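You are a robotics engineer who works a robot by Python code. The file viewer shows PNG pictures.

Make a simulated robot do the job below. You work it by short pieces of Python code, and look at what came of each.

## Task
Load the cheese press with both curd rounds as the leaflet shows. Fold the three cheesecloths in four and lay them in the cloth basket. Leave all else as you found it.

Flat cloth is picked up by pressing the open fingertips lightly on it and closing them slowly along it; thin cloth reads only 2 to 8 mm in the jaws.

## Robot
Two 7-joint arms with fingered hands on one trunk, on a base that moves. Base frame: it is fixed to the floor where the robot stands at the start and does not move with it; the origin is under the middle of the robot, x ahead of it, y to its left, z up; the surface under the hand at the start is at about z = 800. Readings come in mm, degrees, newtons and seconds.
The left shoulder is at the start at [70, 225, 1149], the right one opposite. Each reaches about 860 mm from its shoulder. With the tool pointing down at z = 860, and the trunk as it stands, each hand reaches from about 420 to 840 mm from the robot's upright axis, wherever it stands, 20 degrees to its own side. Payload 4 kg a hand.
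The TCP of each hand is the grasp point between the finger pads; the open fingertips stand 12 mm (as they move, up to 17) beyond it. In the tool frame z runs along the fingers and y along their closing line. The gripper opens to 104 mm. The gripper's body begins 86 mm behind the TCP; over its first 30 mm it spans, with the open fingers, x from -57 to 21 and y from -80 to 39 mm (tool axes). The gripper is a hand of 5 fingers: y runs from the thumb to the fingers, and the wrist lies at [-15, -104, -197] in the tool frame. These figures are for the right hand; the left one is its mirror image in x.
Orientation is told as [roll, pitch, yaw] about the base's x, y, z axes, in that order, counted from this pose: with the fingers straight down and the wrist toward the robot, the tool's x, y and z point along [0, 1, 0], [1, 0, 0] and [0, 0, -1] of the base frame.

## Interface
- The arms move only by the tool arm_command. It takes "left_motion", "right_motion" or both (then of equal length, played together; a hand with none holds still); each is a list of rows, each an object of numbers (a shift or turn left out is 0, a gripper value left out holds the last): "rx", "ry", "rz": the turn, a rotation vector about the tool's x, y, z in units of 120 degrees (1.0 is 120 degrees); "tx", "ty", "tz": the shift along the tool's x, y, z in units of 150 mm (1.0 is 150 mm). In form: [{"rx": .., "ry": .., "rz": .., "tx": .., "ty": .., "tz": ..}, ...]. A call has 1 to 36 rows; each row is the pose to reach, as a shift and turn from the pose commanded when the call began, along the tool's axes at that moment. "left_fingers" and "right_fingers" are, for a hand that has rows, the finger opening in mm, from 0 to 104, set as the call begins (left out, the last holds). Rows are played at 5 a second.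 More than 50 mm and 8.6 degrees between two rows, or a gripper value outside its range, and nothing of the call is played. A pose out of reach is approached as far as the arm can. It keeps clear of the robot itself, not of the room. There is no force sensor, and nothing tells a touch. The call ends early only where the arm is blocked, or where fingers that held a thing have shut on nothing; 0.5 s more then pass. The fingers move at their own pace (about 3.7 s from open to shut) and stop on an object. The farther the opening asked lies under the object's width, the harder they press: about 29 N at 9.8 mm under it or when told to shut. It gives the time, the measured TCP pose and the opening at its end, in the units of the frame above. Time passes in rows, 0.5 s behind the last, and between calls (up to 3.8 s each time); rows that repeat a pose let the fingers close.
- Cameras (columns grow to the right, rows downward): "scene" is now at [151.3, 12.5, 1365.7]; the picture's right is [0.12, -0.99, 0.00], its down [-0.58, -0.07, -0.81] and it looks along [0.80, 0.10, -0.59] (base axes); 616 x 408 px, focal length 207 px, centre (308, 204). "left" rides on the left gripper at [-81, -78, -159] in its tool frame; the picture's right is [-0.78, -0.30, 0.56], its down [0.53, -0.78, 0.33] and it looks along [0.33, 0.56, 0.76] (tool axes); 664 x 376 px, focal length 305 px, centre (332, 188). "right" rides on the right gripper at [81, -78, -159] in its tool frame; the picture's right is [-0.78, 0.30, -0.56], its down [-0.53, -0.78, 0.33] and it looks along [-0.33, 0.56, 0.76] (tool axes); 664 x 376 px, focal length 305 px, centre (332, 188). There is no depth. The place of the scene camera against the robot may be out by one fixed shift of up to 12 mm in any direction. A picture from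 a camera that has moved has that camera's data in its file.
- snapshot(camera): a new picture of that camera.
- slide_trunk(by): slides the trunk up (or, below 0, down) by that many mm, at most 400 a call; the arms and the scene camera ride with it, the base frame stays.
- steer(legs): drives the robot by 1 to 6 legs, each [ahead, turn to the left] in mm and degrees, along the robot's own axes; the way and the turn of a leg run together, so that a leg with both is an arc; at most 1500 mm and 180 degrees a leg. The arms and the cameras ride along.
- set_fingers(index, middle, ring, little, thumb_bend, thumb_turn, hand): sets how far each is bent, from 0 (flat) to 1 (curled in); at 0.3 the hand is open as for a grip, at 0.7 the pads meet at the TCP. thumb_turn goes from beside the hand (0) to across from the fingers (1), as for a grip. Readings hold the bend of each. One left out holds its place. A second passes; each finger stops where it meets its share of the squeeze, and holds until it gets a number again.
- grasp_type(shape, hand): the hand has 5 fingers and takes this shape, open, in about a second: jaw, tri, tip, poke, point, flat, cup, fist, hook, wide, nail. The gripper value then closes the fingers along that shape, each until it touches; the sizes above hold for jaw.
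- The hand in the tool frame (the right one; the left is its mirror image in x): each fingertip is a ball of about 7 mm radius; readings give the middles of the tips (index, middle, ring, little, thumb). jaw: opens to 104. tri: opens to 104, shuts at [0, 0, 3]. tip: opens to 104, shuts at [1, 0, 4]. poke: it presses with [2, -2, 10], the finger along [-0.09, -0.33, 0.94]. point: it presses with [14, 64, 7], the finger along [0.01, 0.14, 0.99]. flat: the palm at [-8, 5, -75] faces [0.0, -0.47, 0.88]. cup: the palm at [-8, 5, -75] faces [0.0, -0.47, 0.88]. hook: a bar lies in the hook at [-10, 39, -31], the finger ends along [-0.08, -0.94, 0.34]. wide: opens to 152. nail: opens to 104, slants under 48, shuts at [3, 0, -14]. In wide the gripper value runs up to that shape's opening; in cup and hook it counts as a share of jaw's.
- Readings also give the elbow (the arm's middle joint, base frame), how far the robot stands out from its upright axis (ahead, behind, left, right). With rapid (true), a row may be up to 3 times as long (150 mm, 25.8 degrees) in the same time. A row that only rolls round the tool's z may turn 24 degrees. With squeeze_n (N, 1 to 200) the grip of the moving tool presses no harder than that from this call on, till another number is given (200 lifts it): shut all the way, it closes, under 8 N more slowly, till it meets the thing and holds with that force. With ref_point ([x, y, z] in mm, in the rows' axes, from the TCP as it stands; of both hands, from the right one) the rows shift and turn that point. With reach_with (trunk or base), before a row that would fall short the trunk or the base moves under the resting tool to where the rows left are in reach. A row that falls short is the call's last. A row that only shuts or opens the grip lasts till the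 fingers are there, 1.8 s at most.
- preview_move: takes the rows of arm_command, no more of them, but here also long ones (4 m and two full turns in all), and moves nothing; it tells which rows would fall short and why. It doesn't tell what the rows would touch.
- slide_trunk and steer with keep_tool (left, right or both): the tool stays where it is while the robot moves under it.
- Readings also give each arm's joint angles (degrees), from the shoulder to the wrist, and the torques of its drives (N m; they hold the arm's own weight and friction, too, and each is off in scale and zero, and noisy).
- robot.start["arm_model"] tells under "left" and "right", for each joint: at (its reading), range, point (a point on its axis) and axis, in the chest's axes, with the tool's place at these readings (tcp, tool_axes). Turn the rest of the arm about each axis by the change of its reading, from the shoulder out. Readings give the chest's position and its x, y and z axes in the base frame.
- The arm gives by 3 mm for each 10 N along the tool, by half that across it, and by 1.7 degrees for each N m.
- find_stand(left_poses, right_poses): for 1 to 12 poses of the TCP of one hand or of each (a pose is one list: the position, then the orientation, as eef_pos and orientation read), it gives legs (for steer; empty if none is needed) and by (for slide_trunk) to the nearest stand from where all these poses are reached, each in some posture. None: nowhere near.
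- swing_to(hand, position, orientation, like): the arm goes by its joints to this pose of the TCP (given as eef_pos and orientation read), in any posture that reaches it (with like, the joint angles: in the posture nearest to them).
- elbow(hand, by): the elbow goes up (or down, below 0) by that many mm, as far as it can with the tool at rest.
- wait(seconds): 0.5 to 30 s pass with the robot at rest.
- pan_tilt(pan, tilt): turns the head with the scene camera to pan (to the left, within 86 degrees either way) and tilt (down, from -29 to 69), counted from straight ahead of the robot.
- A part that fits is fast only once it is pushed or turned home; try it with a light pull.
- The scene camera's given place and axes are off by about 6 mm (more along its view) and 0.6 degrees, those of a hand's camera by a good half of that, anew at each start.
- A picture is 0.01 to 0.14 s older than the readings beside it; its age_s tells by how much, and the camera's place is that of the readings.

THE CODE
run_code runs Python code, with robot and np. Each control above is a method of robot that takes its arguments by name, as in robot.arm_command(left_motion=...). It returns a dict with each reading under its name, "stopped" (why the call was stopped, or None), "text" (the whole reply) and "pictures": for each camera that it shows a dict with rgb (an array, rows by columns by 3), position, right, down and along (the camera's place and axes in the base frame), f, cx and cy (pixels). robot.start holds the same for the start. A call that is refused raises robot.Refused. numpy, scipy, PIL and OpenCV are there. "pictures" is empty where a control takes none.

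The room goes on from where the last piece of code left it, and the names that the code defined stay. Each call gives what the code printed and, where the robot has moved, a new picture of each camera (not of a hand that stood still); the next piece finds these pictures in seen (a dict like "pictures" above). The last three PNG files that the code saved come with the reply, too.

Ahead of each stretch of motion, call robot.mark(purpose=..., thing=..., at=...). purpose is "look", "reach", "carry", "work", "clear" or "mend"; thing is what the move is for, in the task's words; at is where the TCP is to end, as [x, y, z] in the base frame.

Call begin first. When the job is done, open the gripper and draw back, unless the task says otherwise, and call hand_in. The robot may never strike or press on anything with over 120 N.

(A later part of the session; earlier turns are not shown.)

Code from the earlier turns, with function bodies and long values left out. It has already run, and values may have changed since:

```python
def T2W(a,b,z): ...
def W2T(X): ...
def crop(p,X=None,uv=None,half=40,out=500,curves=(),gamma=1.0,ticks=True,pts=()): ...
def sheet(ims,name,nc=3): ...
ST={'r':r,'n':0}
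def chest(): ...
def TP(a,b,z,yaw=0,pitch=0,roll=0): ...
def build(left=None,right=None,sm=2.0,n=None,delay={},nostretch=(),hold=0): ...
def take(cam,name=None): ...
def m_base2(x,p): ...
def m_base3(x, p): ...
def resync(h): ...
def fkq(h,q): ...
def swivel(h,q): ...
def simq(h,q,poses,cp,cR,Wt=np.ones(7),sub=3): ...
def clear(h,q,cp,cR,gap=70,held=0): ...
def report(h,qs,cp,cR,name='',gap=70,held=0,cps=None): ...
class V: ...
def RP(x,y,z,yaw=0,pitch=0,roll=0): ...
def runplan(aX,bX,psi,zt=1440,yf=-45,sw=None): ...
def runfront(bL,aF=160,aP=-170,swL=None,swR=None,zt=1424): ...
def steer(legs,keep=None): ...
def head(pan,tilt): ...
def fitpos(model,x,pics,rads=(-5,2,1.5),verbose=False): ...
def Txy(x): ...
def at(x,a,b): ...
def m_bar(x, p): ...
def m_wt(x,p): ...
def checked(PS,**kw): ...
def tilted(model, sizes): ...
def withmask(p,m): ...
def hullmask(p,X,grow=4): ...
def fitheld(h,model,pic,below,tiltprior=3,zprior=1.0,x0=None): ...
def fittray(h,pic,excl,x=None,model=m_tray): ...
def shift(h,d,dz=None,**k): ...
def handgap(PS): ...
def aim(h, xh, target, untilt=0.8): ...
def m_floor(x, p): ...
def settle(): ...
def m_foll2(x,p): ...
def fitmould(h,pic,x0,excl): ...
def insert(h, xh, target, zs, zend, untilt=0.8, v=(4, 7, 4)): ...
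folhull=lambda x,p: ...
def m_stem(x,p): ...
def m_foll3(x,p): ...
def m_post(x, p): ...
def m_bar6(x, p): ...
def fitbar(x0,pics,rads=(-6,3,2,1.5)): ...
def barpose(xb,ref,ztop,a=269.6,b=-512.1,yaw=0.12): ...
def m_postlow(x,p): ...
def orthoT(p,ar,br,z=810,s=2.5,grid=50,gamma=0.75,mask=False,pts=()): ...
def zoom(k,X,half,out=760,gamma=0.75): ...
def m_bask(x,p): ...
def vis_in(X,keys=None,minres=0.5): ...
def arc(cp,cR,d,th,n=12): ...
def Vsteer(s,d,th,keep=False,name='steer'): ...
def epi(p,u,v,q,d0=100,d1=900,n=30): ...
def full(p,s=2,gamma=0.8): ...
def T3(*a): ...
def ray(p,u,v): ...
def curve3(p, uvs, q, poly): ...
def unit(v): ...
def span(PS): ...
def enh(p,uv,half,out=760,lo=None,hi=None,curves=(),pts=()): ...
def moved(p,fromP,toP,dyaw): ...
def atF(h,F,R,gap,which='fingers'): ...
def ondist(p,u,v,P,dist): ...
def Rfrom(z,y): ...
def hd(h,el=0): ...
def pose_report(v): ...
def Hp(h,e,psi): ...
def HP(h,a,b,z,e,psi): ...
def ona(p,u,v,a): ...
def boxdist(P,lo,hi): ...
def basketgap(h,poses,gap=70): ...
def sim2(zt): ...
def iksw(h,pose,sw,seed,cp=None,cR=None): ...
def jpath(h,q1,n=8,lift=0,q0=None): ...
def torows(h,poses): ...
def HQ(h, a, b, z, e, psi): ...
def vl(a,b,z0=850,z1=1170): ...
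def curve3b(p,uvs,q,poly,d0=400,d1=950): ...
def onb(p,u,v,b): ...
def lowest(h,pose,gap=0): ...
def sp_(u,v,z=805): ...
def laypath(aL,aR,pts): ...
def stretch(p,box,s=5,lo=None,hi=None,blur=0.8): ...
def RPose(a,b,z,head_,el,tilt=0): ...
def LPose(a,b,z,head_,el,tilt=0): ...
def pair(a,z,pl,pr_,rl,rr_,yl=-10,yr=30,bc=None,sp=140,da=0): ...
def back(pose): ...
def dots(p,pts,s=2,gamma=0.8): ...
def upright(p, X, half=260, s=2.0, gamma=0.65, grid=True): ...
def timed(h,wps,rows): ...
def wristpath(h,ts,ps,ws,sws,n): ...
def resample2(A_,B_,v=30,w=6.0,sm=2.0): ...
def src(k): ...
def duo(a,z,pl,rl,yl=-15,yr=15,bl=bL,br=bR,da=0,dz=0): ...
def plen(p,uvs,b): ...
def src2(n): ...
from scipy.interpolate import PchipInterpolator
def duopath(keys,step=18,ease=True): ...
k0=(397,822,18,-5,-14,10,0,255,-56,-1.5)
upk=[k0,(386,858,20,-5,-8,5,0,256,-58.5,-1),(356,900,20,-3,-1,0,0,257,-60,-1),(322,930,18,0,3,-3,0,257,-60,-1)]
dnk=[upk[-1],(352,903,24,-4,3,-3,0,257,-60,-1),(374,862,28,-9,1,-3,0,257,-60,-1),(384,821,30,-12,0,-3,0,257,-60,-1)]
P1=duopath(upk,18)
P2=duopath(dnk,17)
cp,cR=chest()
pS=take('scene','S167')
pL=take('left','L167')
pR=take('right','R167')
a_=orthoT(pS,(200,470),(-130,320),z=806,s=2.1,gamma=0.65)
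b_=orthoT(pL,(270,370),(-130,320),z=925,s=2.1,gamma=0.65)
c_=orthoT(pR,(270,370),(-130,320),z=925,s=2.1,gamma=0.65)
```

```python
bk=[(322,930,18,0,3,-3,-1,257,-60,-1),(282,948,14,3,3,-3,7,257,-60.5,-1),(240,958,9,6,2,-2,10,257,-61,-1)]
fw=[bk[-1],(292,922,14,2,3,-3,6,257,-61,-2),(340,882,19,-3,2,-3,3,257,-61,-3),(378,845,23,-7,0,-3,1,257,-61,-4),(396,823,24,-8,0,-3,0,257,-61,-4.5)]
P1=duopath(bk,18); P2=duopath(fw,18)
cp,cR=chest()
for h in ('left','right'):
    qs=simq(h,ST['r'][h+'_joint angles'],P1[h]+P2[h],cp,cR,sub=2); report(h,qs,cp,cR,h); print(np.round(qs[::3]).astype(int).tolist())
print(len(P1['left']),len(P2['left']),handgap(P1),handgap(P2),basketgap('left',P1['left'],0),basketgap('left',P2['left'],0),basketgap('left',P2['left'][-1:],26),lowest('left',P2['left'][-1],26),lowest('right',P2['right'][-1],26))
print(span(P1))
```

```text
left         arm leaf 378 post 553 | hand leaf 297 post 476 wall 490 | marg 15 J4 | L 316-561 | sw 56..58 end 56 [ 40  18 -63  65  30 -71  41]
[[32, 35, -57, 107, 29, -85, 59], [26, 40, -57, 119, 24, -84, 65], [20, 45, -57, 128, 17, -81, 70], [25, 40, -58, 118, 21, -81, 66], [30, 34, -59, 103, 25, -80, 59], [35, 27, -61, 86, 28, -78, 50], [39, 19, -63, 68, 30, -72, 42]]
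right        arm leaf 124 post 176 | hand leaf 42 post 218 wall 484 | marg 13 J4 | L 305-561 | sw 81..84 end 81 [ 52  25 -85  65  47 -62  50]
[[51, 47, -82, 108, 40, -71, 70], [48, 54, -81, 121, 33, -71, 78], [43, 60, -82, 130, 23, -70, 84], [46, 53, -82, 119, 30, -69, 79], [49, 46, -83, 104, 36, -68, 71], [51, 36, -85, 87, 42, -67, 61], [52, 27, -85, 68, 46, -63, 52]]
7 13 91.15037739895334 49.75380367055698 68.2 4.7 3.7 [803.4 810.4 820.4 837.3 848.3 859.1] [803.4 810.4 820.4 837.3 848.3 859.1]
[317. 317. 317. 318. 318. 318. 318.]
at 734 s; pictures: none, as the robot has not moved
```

```python
robot.mark(purpose='mend',thing='pink cheesecloth: roll the first fold back to the middle of the cloth',at=list(map(float,T2W(239,257,958))))
r_=checked(P1); print(ST['r']['left_fingertips'],ST['r']['right_fingertips'])
```

```text
left(7)      arm leaf 466 post 589 | hand leaf 380 post 500 wall 574 | marg 15 J4 | L 316-413 | sw 56..58 end 58 [ 20  45 -57 128  17 -81  70]
right(7)     arm leaf 246 post 199 | hand leaf 99 post 219 wall 572 | marg 13 J4 | L 305-408 | sw 81..84 end 84 [ 43  60 -82 130  23 -70  84]
t 735.8 chest [-161.2, 86.3, 1372.4] hd 12.91
left T [239.2 256.6 957.8] oriT [-6.   8.9  1.9] err [ 0.2 -0.4 -0.2] gap 0.0 q [ 21  45 -58 128  17 -81  71] elbT [  27  567 1147]
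right T [241.4 -60.7 968.3] oriT [ 6.1  9.1 -1.8] err [0.4 0.3 0.3] gap 0.0 q [ 44  60 -83 130  24 -69  84] elbT [  62 -379 1242]
[[-10.8, -0.6, 2.8], [8.4, 4.6, 4.5], [26.7, -4.0, -65.5], [36.7, -4.9, -69.8], [2.1, -3.9, 4.2]] [[9.8, 5.9, 5.3], [-10.2, -8.8, -0.9], [-25.0, -4.7, -66.6], [-36.7, -4.4, -70.3], [1.2, -0.2, 2.3]]
at 736 s; pictures: scene, right, left
```

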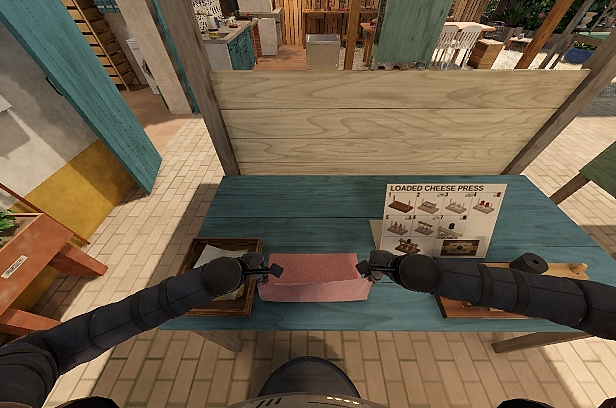

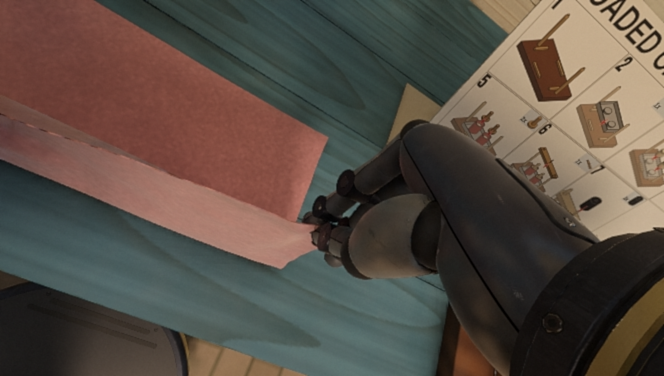

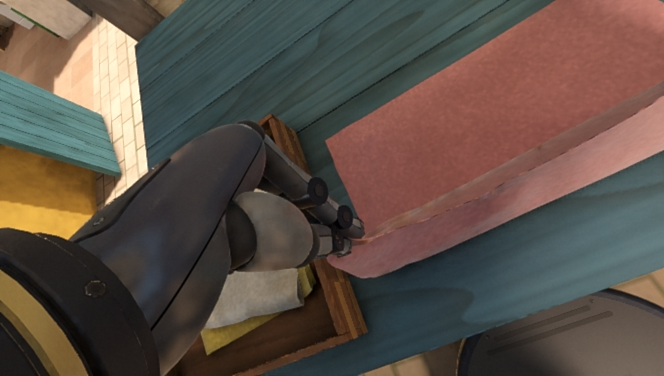

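```python
pS=take('scene','S168'); pL=take('left','L168'); pR=take('right','R168')
sheet([orthoT(p,(180,450),(-130,320),z=806,s=2.1,gamma=0.65) for p in (pS,pL,pR)]+[crop(pS,uv=(316,280),half=62,out=566,gamma=0.7)],'c.png',2)
sheet([orthoT(pL,(200,270),(-130,320),z=955,s=2.1,gamma=0.65),orthoT(pR,(200,270),(-130,320),z=962,s=2.1,gamma=0.65)],'d.png',2)
full(pL,2,0.6).save('l.png')
```

```text
at 736 s; pictures: c.png, d.png, l.png
```

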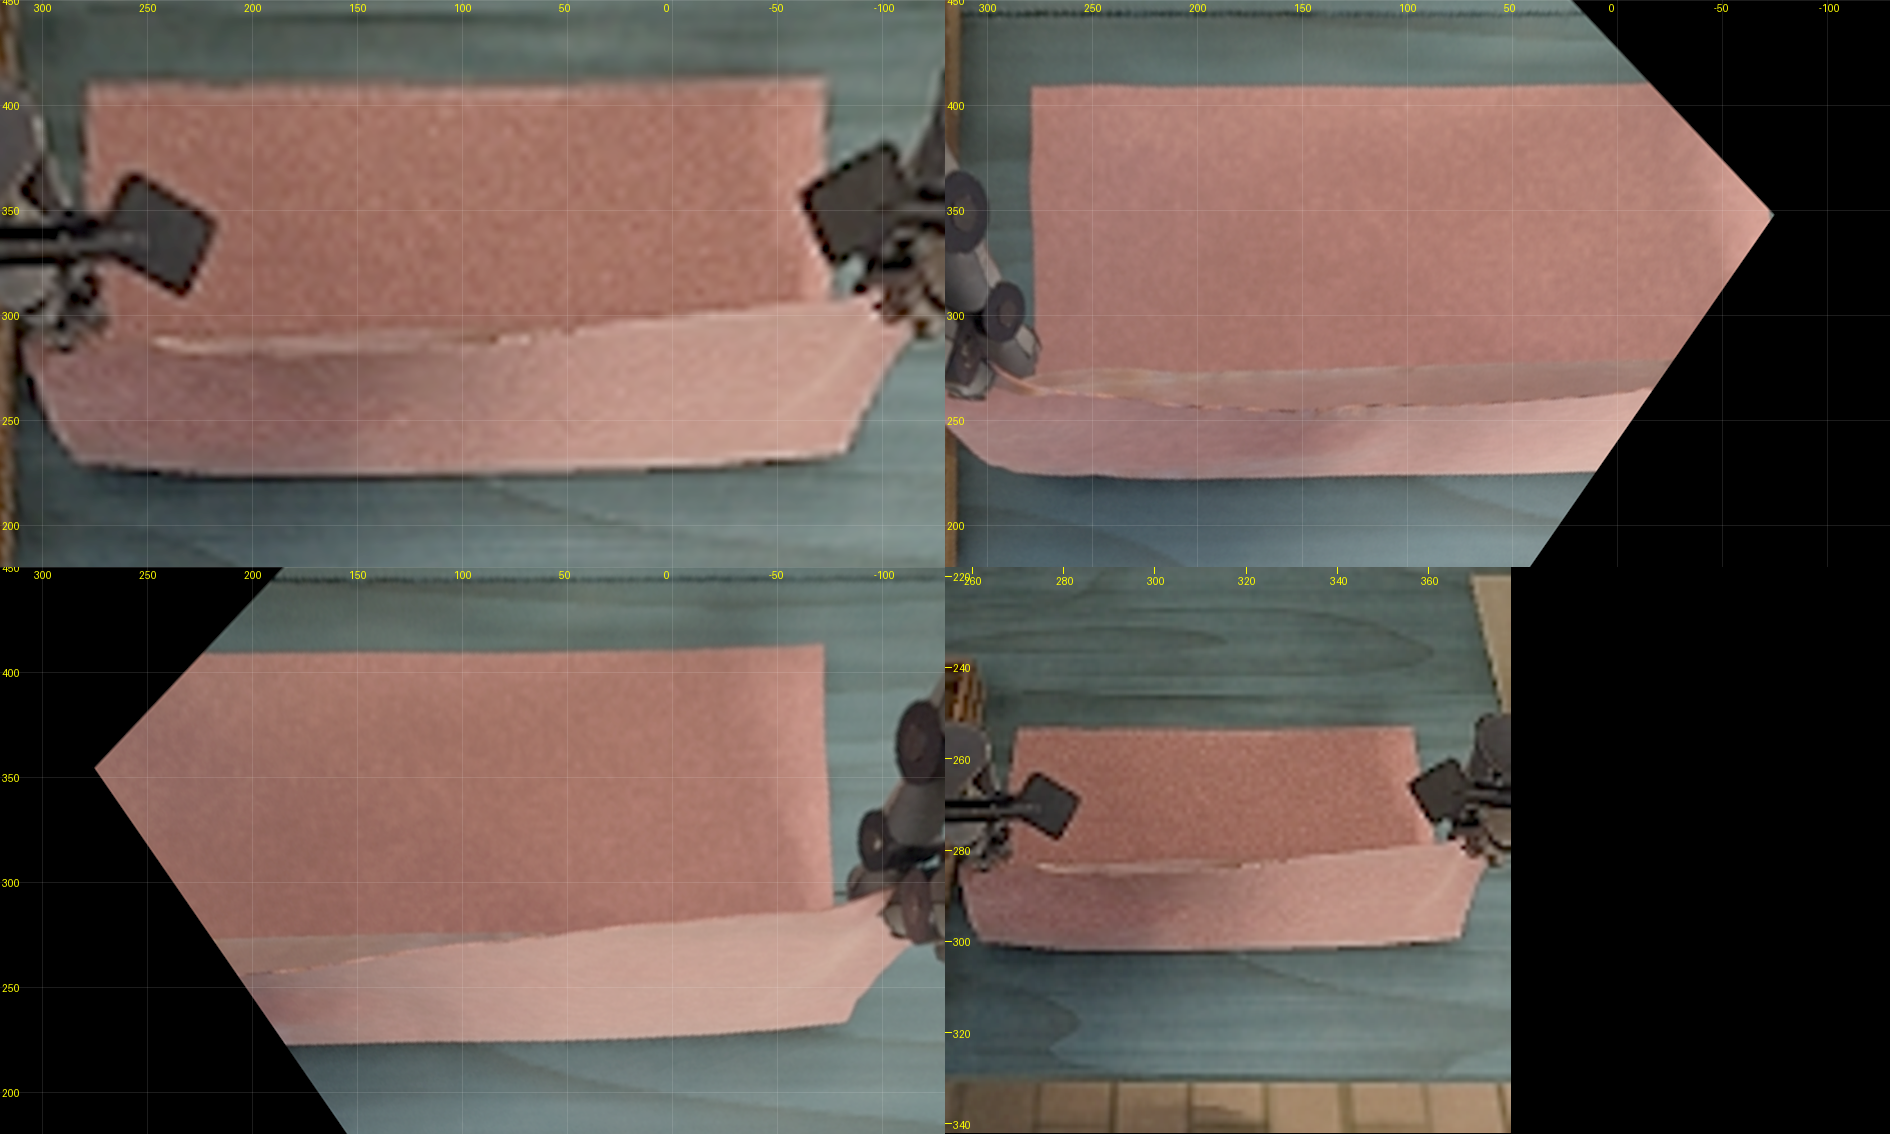

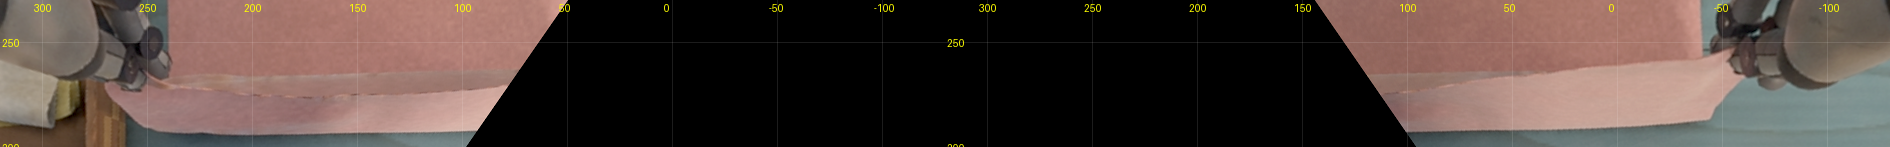

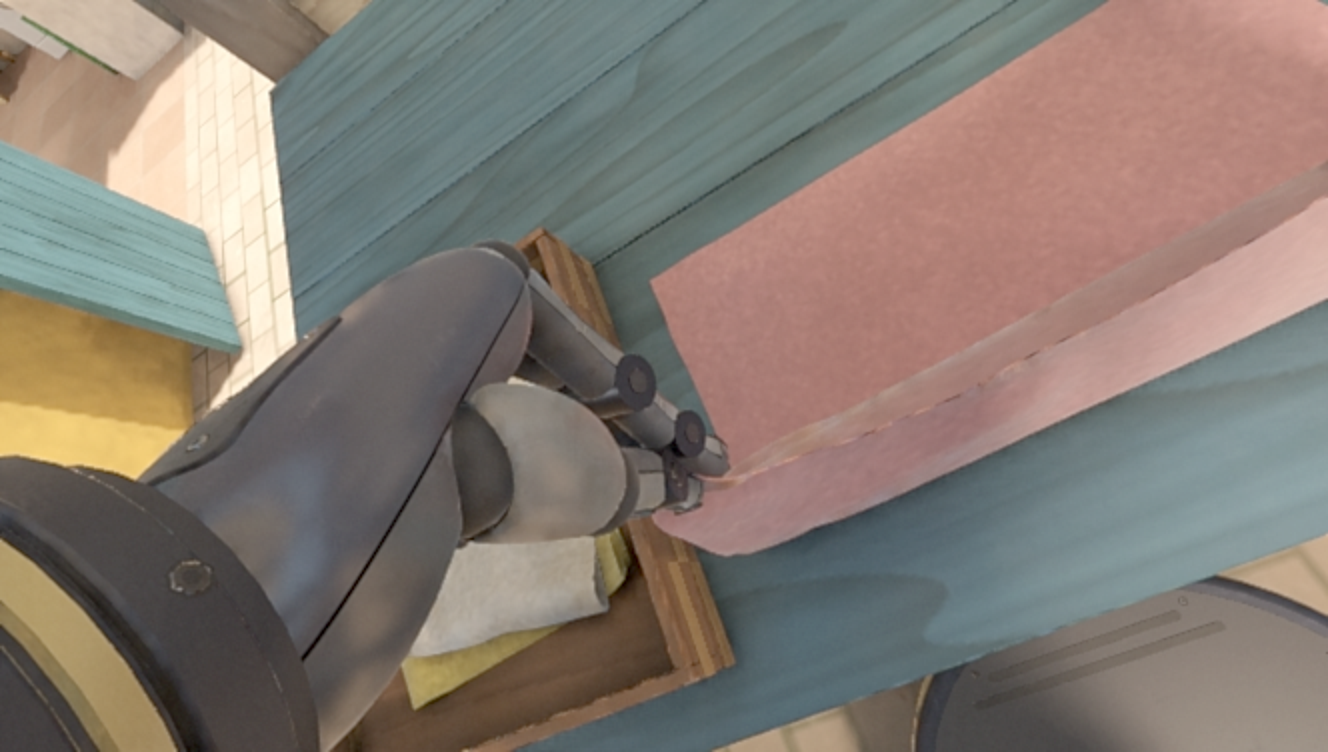

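```python
def twopath(KL,KR,step=18):
    KL=np.array(KL,float); KR=np.array(KR,float)   # a,b,z,yaw,pitch,roll
    d=np.maximum(np.linalg.norm(np.diff(KL[:,:3],axis=0),axis=1),np.linalg.norm(np.diff(KR[:,:3],axis=0),axis=1))
    s=np.r_[0,np.cumsum(d)]; fL=PchipInterpolator(s,KL,axis=0); fR=PchipInterpolator(s,KR,axis=0)
    n=int(np.ceil(s[-1]/step))+1
    w=np.ones(n); w[0]=0.5; w[-1]=0.4
    t=np.cumsum(w)/w.sum()*s[-1]
    return {'left':[TP(*k) for k in fL(t)],'right':[TP(*k) for k in fR(t)]}
KL=[(239,257,958,2,9,-6),(288,257,921,3,14,-2),(336,256.5,881,2,19,4),(373,255.5,845,-1,23,9),(391,255,822,-2,24,11)]
KR=[(241,-61,968,-2,9,6),(291,-61.5,926,-3,14,3),(341,-62.5,883,-3,19,0),(381,-63.5,845,-3,23,-2),(400,-64,822,-3,24,-2)]
P2=twopath(KL,KR,18)
cp,cR=chest()
print(len(P2['left']),span(P2),handgap(P2),basketgap('left',P2['left'],0),basketgap('left',P2['left'][-1:],26),lowest('left',P2['left'][-1],26),lowest('right',P2['right'][-1],26))
assert basketgap('left',P2['left'],0)>8 and handgap(P2)>35
robot.mark(purpose='work',thing='pink cheesecloth: first fold, top edge onto the hem',at=list(map(float,T2W(391,255,822))))
r_=checked(P2); print(ST['r']['left_fingertips'],ST['r']['right_fingertips'])
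```

```text
14 [318. 318. 318. 318. 319. 319. 319. 319. 319. 319. 319. 319. 319. 319.] 61.96684634761603 10.5 10.0 [802.1 810.7 819.4 835.7 849.  857.7] [802.9 806.8 819.4 837.2 843.4 858.4]
left(14)     arm leaf 367 post 541 | hand leaf 289 post 467 wall 489 | marg 17 J4 | L 325-563 | sw 56..58 end 57 [ 41  17 -65  64  29 -72  40]
right(14)    arm leaf 110 post 168 | hand leaf 33 post 217 wall 486 | marg 15 J4 | L 315-559 | sw 82..84 end 82 [ 51  28 -84  66  50 -57  50]
t 739.3 chest [-161.4, 86.1, 1372.8] hd 12.91
left T [391.6 253.9 821.3] oriT [10.8 23.8 -2.1] err [ 0.6 -1.1 -0.7] gap 0.0 q [ 41  17 -65  64  29 -71  40] elbT [ 147  423 1135]
right T [400.3 -63.2 822.5] oriT [-1.6 23.8 -2.8] err [0.3 0.8 0.5] gap 0.0 q [ 51  28 -83  66  50 -57  50] elbT [ 165 -243 1184]
[[-10.8, -0.6, 2.8], [8.4, 4.6, 4.5], [26.7, -4.0, -65.5], [36.7, -4.9, -69.8], [2.0, -3.5, 3.7]] [[9.8, 5.9, 5.3], [-10.2, -8.8, -0.9], [-25.0, -4.7, -66.6], [-36.7, -4.4, -70.3], [1.7, 0.7, 1.3]]
at 739 s; pictures: scene, right, left
```

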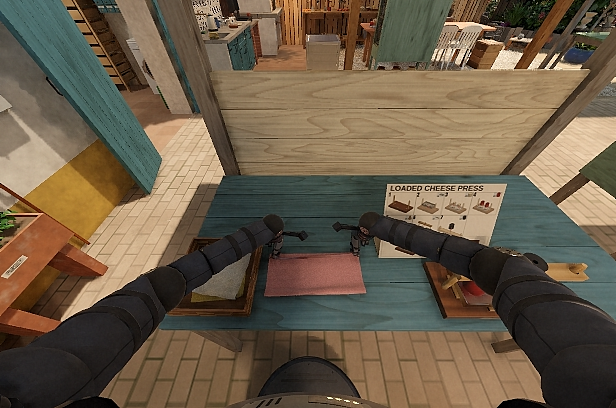

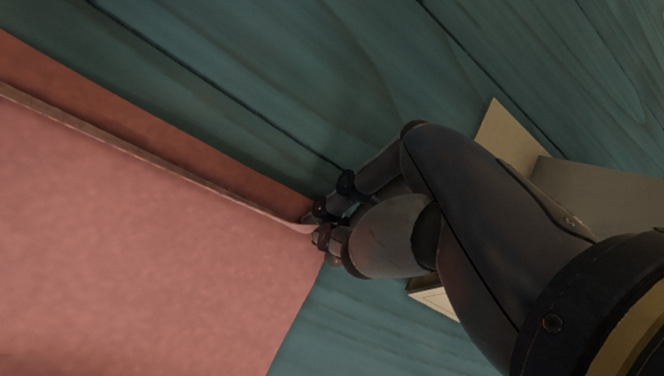

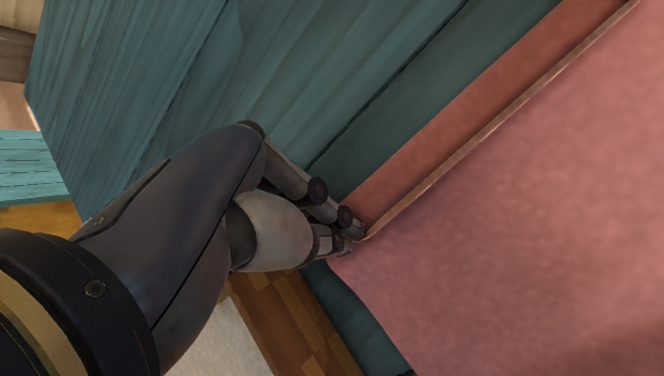

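```python
pS=take('scene','S169'); pL=take('left','L169'); pR=take('right','R169')
sheet([orthoT(p,(200,470),(-130,320),z=806,s=2.1,gamma=0.65) for p in (pS,pL,pR)],'c.png',2)
full(pL,2,0.6).save('l.png'); full(pR,2,0.6).save('r.png')
print(W2T(pL['position']),W2T(pR['position']),W2T(pS['position']))
```

```text
[370.18 148.49 985.89] [393.13  20.1  999.55] [  -0.6   117.05 1564.01]
at 739 s; pictures: c.png, l.png, r.png
```

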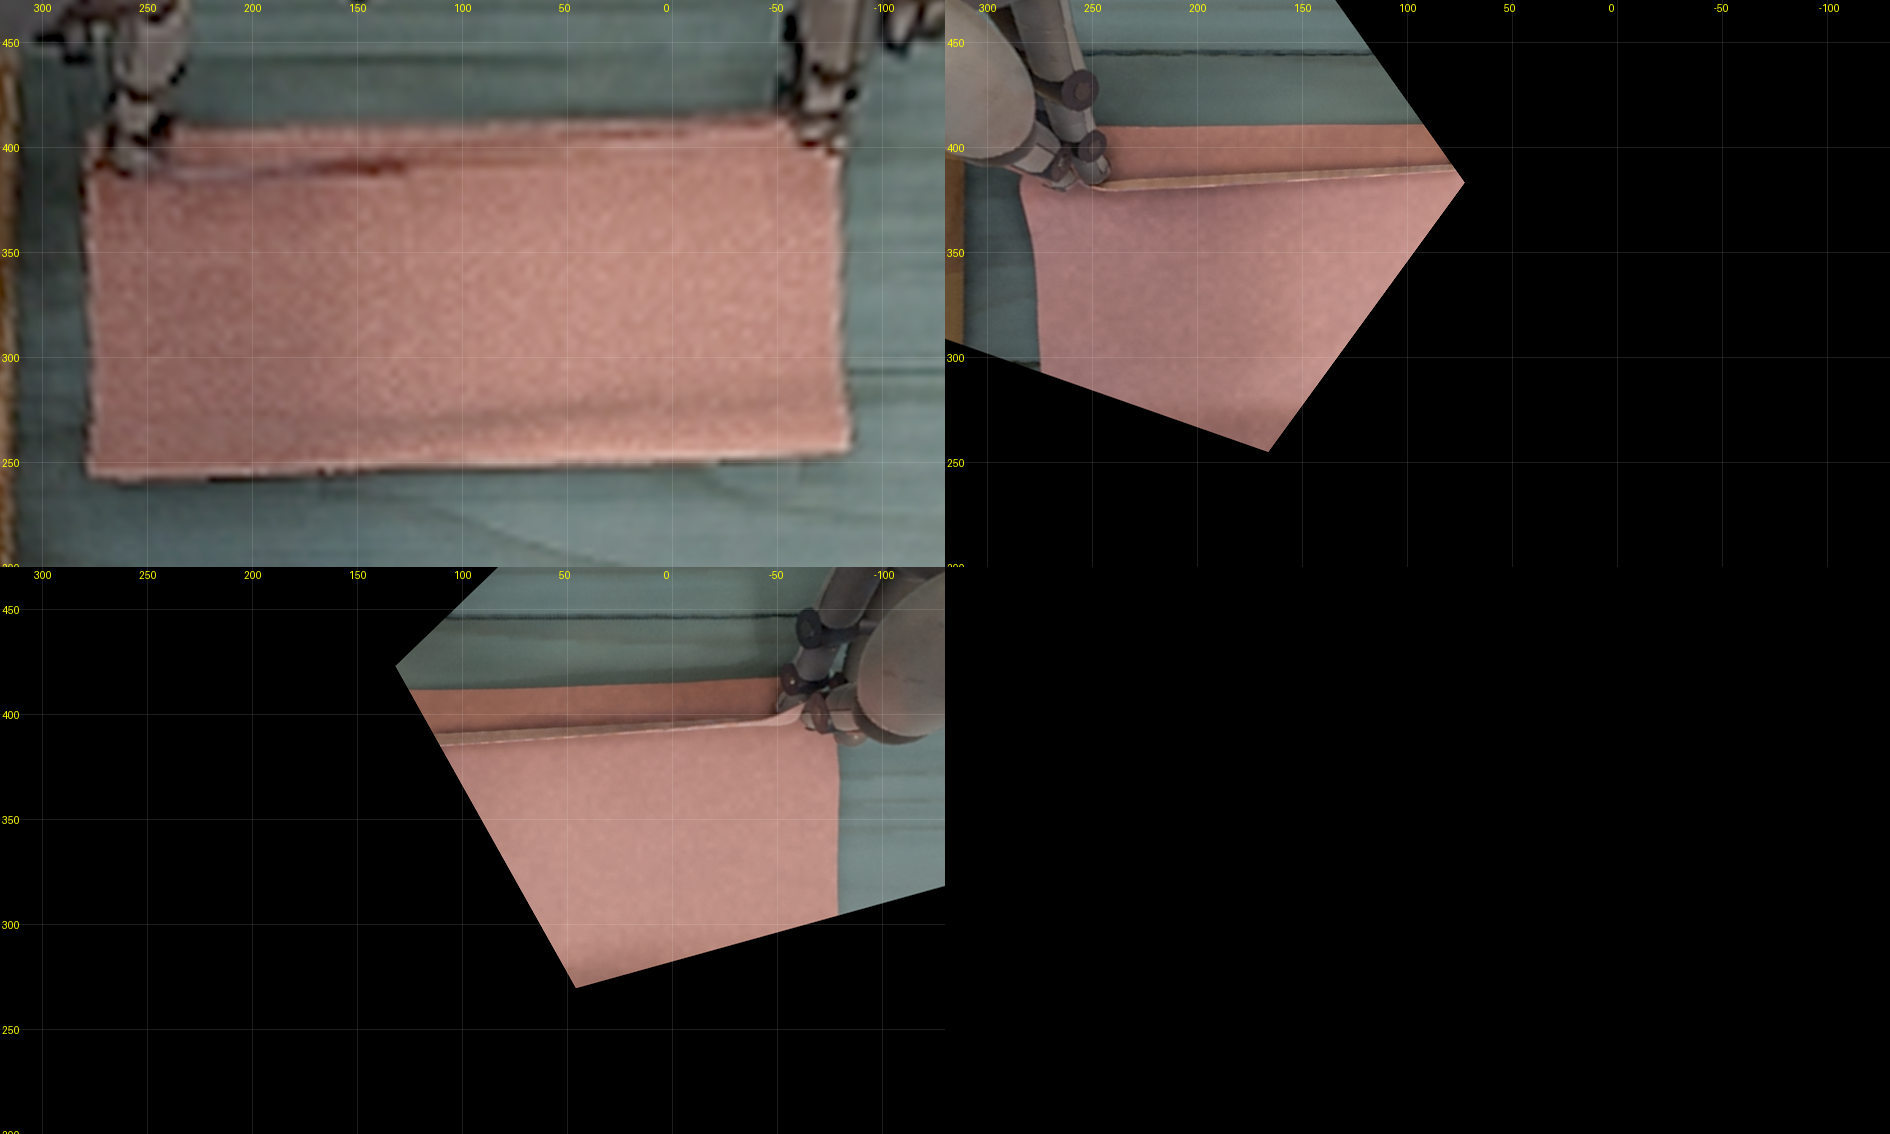

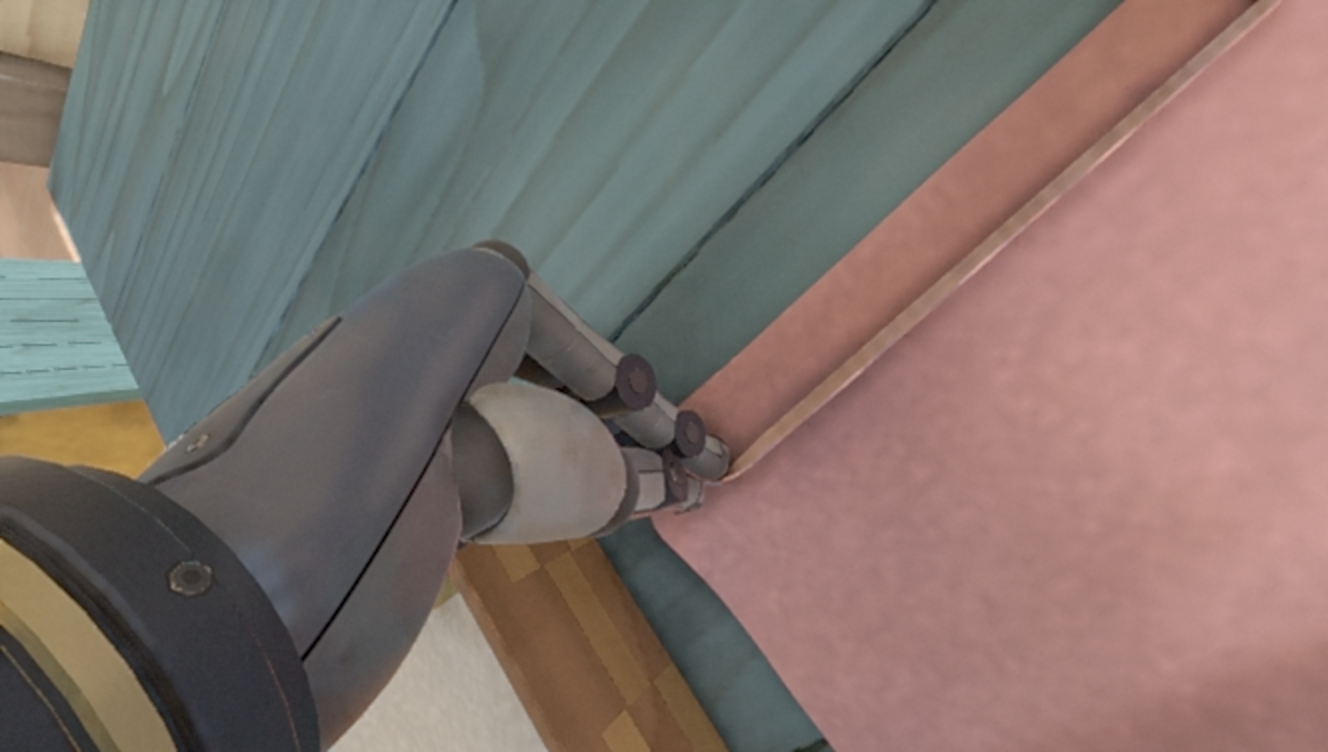

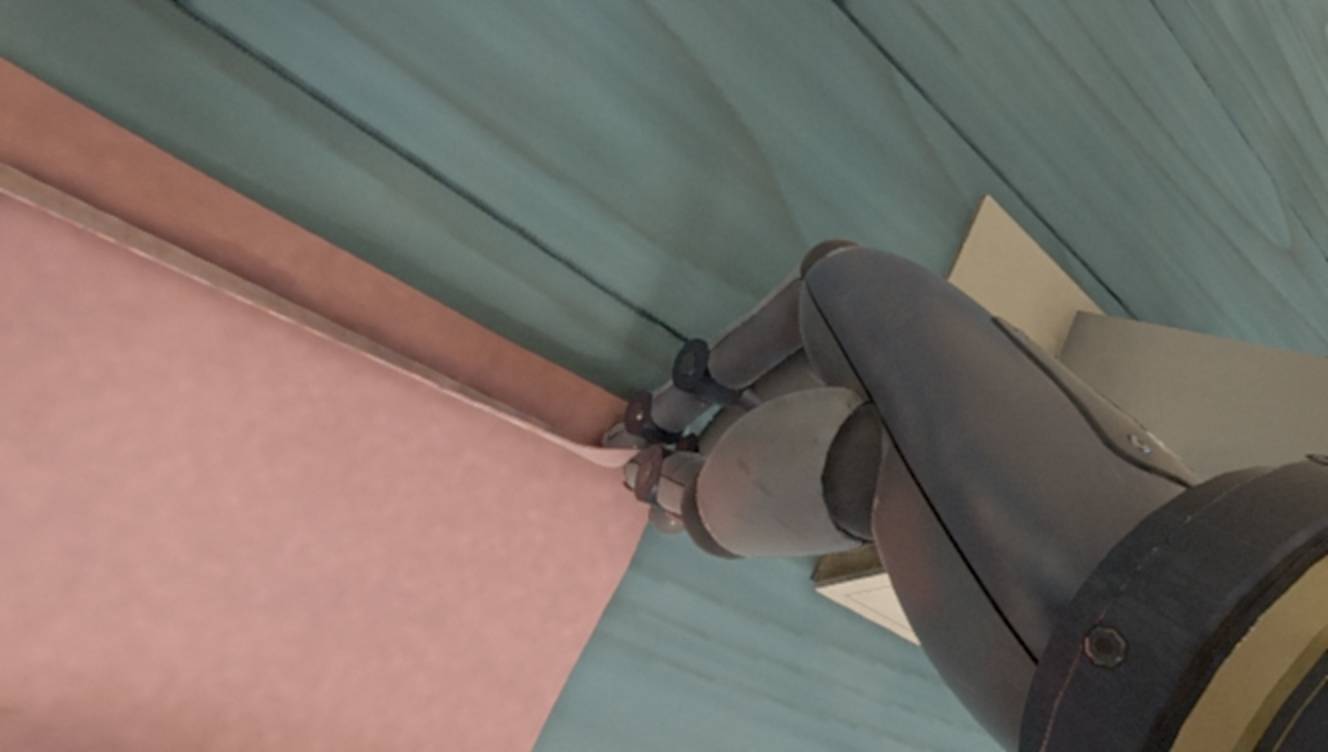

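```python
Lw=[TP(398,254,825,-2,24,11)+(1.5,4),TP(412,252,832,-4,22,11)+(6,4),TP(416,246,862,-8,18,9)+(14,4),TP(405,232,900,-16,12,4)+(22,5)]
Rw=[TP(407,-63,825,-3,24,-2)+(1.5,4),TP(421,-61,832,0,22,-2)+(6,4),TP(423,-55,862,6,18,-2)+(14,4),TP(405,-45,900,16,12,0)+(22,5)]
PS=build(left=Lw,right=Rw,sm=1.0)
print(len(PS['left']),basketgap('left',PS['left'],26),handgap(PS))
for a_,b_ in zip(PS['left'],PS['right']): print(W2T(a_[0]).round(),W2T(b_[0]).round(),round(lowest('left',a_,26)[0],1))
cp,cR=chest()
for h,v in PS.items():
    qs=simq(h,ST['r'][h+'_joint angles'],v,cp,cR,sub=2); report(h,qs,cp,cR,h)
```

```text
14 10.1 55.7186793991129
[392. 255. 822.] [401. -64. 822.] 802.4
[393. 255. 823.] [402. -64. 823.] 802.9
[394. 255. 823.] [403. -64. 823.] 803.5
[395. 254. 824.] [404. -63. 824.] 804.0
[397. 254. 824.] [406. -63. 824.] 804.6
[398. 254. 825.] [408. -63. 825.] 805.4
[403. 253. 827.] [412. -62. 828.] 807.7
[408. 253. 830.] [417. -62. 830.] 810.3
[412. 252. 834.] [421. -60. 836.] 815.0
[414. 249. 846.] [422. -58. 848.] 827.2
[415. 247. 859.] [422. -55. 861.] 840.5
[412. 241. 874.] [416. -51. 876.] 857.1
[407. 235. 891.] [409. -47. 892.] 875.4
[405. 232. 900.] [405. -45. 900.] 884.5
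left         arm leaf 364 post 541 | hand leaf 286 post 467 wall 465 | marg 38 J2 | L 498-568 | sw 57..59 end 59 [ 41  26 -64  85  30 -68  36]
right        arm leaf 106 post 169 | hand leaf 34 post 251 wall 460 | marg 50 J2 | L 492-565 | sw 81..83 end 83 [ 54  38 -84  87  45 -53  44]
at 739 s; pictures: none, as the robot has not moved
```

```python
robot.mark(purpose='clear',thing='pink cheesecloth: let go after the first fold',at=list(map(float,T2W(405,232,900))))
r_=checked(PS,lf=26,rf=26)
```

```text
left(14)     arm leaf 364 post 541 | hand leaf 286 post 467 wall 465 | marg 38 J2 | L 498-568 | sw 57..59 end 59 [ 41  26 -64  85  30 -68  36]
right(14)    arm leaf 106 post 169 | hand leaf 34 post 251 wall 460 | marg 50 J2 | L 492-565 | sw 81..83 end 83 [ 54  38 -84  87  45 -53  44]
t 743.2 chest [-161.0, 86.3, 1373.0] hd 12.91
left T [405.4 231.5 899.8] oriT [  4.   11.9 -15.9] err [ 0.4 -0.5 -0.2] gap 25.9 q [ 40  26 -63  85  29 -68  36] elbT [ 134  474 1146]
right T [405.5 -45.2 899.6] oriT [-0.2 12.  15.8] err [ 0.5 -0.2 -0.4] gap 25.4 q [ 54  38 -84  87  44 -53  44] elbT [ 154 -294 1217]
at 743 s; pictures: scene, right, left
```

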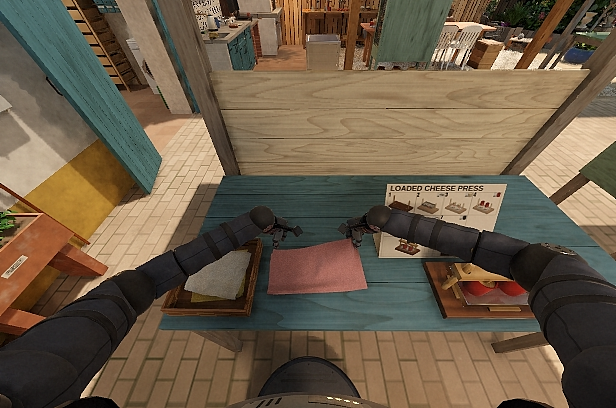

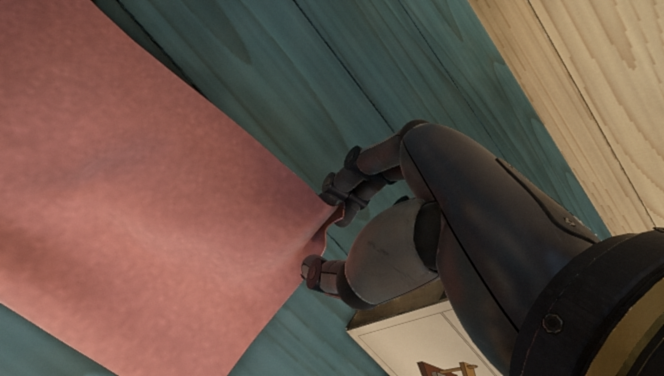

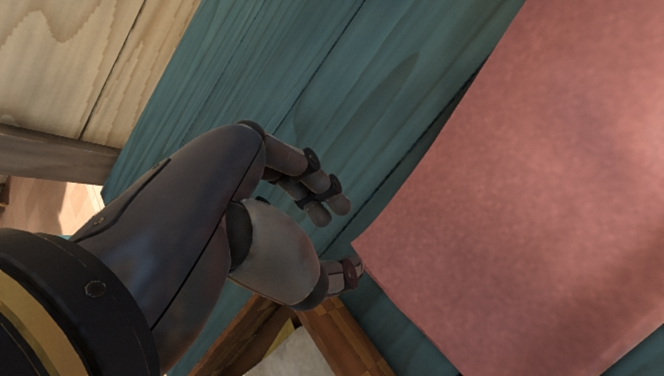

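```python
pS=take('scene','S170'); pL=take('left','L170'); pR=take('right','R170')
sheet([orthoT(p,(200,500),(-130,320),z=806,s=2.1,gamma=0.65) for p in (pS,pL,pR)],'c.png',2)
crop(pR,uv=(335,225),half=75,out=1000,gamma=0.5).save('r.png')
crop(pS,uv=(345,250),half=35,out=900,gamma=0.7).save('s.png')
r_=ST['r']; print(r_['right_fingertips'],r_['left_fingertips']); print([k for k in r_ if 'right' in k]); print(r_.get('right_finger bends'),r_.get('right_fingers'))
print(r_['text'])
```

```text
[[8.4, 20.4, 4.4], [-9.3, 19.8, 3.7], [-24.9, -7.2, -55.0], [-35.7, -7.6, -62.0], [-0.4, -21.1, 3.6]] [[-8.0, 19.6, 4.0], [7.8, 19.6, 4.4], [24.5, -6.9, -55.6], [35.5, -8.7, -61.6], [0.5, -21.6, 3.6]]
['right_eef_pos', 'right_orientation', 'right_finger_gap', 'right_shape', 'right_bend', 'right_fingertips', 'right_joint angles', 'right_joint torques', 'right_elbow', "right joints allow a turn about the tool's z of"]
None None
time: 743.2
left_eef_pos: [344.3, 315.3, 899.8]
left_orientation: [4.0, 11.9, -3.1]
left_finger_gap: 25.9
left_shape: tri
left_bend: [0.6, 0.6, 0.95, 0.96, 0.59, 1.0]
left_fingertips: [[-8.0, 19.6, 4.0], [7.8, 19.6, 4.4], [24.5, -6.9, -55.6], [35.5, -8.7, -61.6], [0.5, -21.6, 3.6]]
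left_joint angles: [40.2, 26.0, -62.6, 85.3, 29.1, -68.0, 35.7]
left_joint torques: [15.97, 0.66, 4.3, 2.99, -0.31, 0.28, -0.07]
left_elbow: [26.0, 492.0, 1146.0]
right_eef_pos: [405.5, 45.4, 899.6]
right_orientation: [-0.2, 12.0, 28.6]
right_finger_gap: 25.4
right_shape: tri
right_bend: [0.59, 0.6, 0.95, 0.96, 0.6, 1.0]
right_fingertips: [[8.4, 20.4, 4.4], [-9.3, 19.8, 3.7], [-24.9, -7.2, -55.0], [-35.7, -7.6, -62.0], [-0.4, -21.1, 3.6]]
right_joint angles: [54.5, 38.4, -84.4, 86.9, 44.3, -53.1, 44.2]
right_joint torques: [14.56, 1.47, 8.06, 2.92, -0.12, 0.32, 0.09]
right_elbow: [215.0, -253.0, 1217.0]
left joints allow a turn about the tool's z of: [100.0, -110.0]
right joints allow a turn about the tool's z of: [130.0, -100.0]
trunk travel left (down, up): [-868.0, 72.0]
robot x, y, heading: [-160.1, 85.8, 12.9]
stands out: [610.0, 270.0, 430.0, 480.0]
chest position: [-161.0, 86.3, 1373.0]
chest axes: [[0.9747, 0.2234, -0.0004], [-0.2234, 0.9747, 0.0], [0.0004, 0.0001, 1.0]]
head pan, tilt: [0.0, 48.0]
at 743 s; pictures: c.png, r.png, s.png
```

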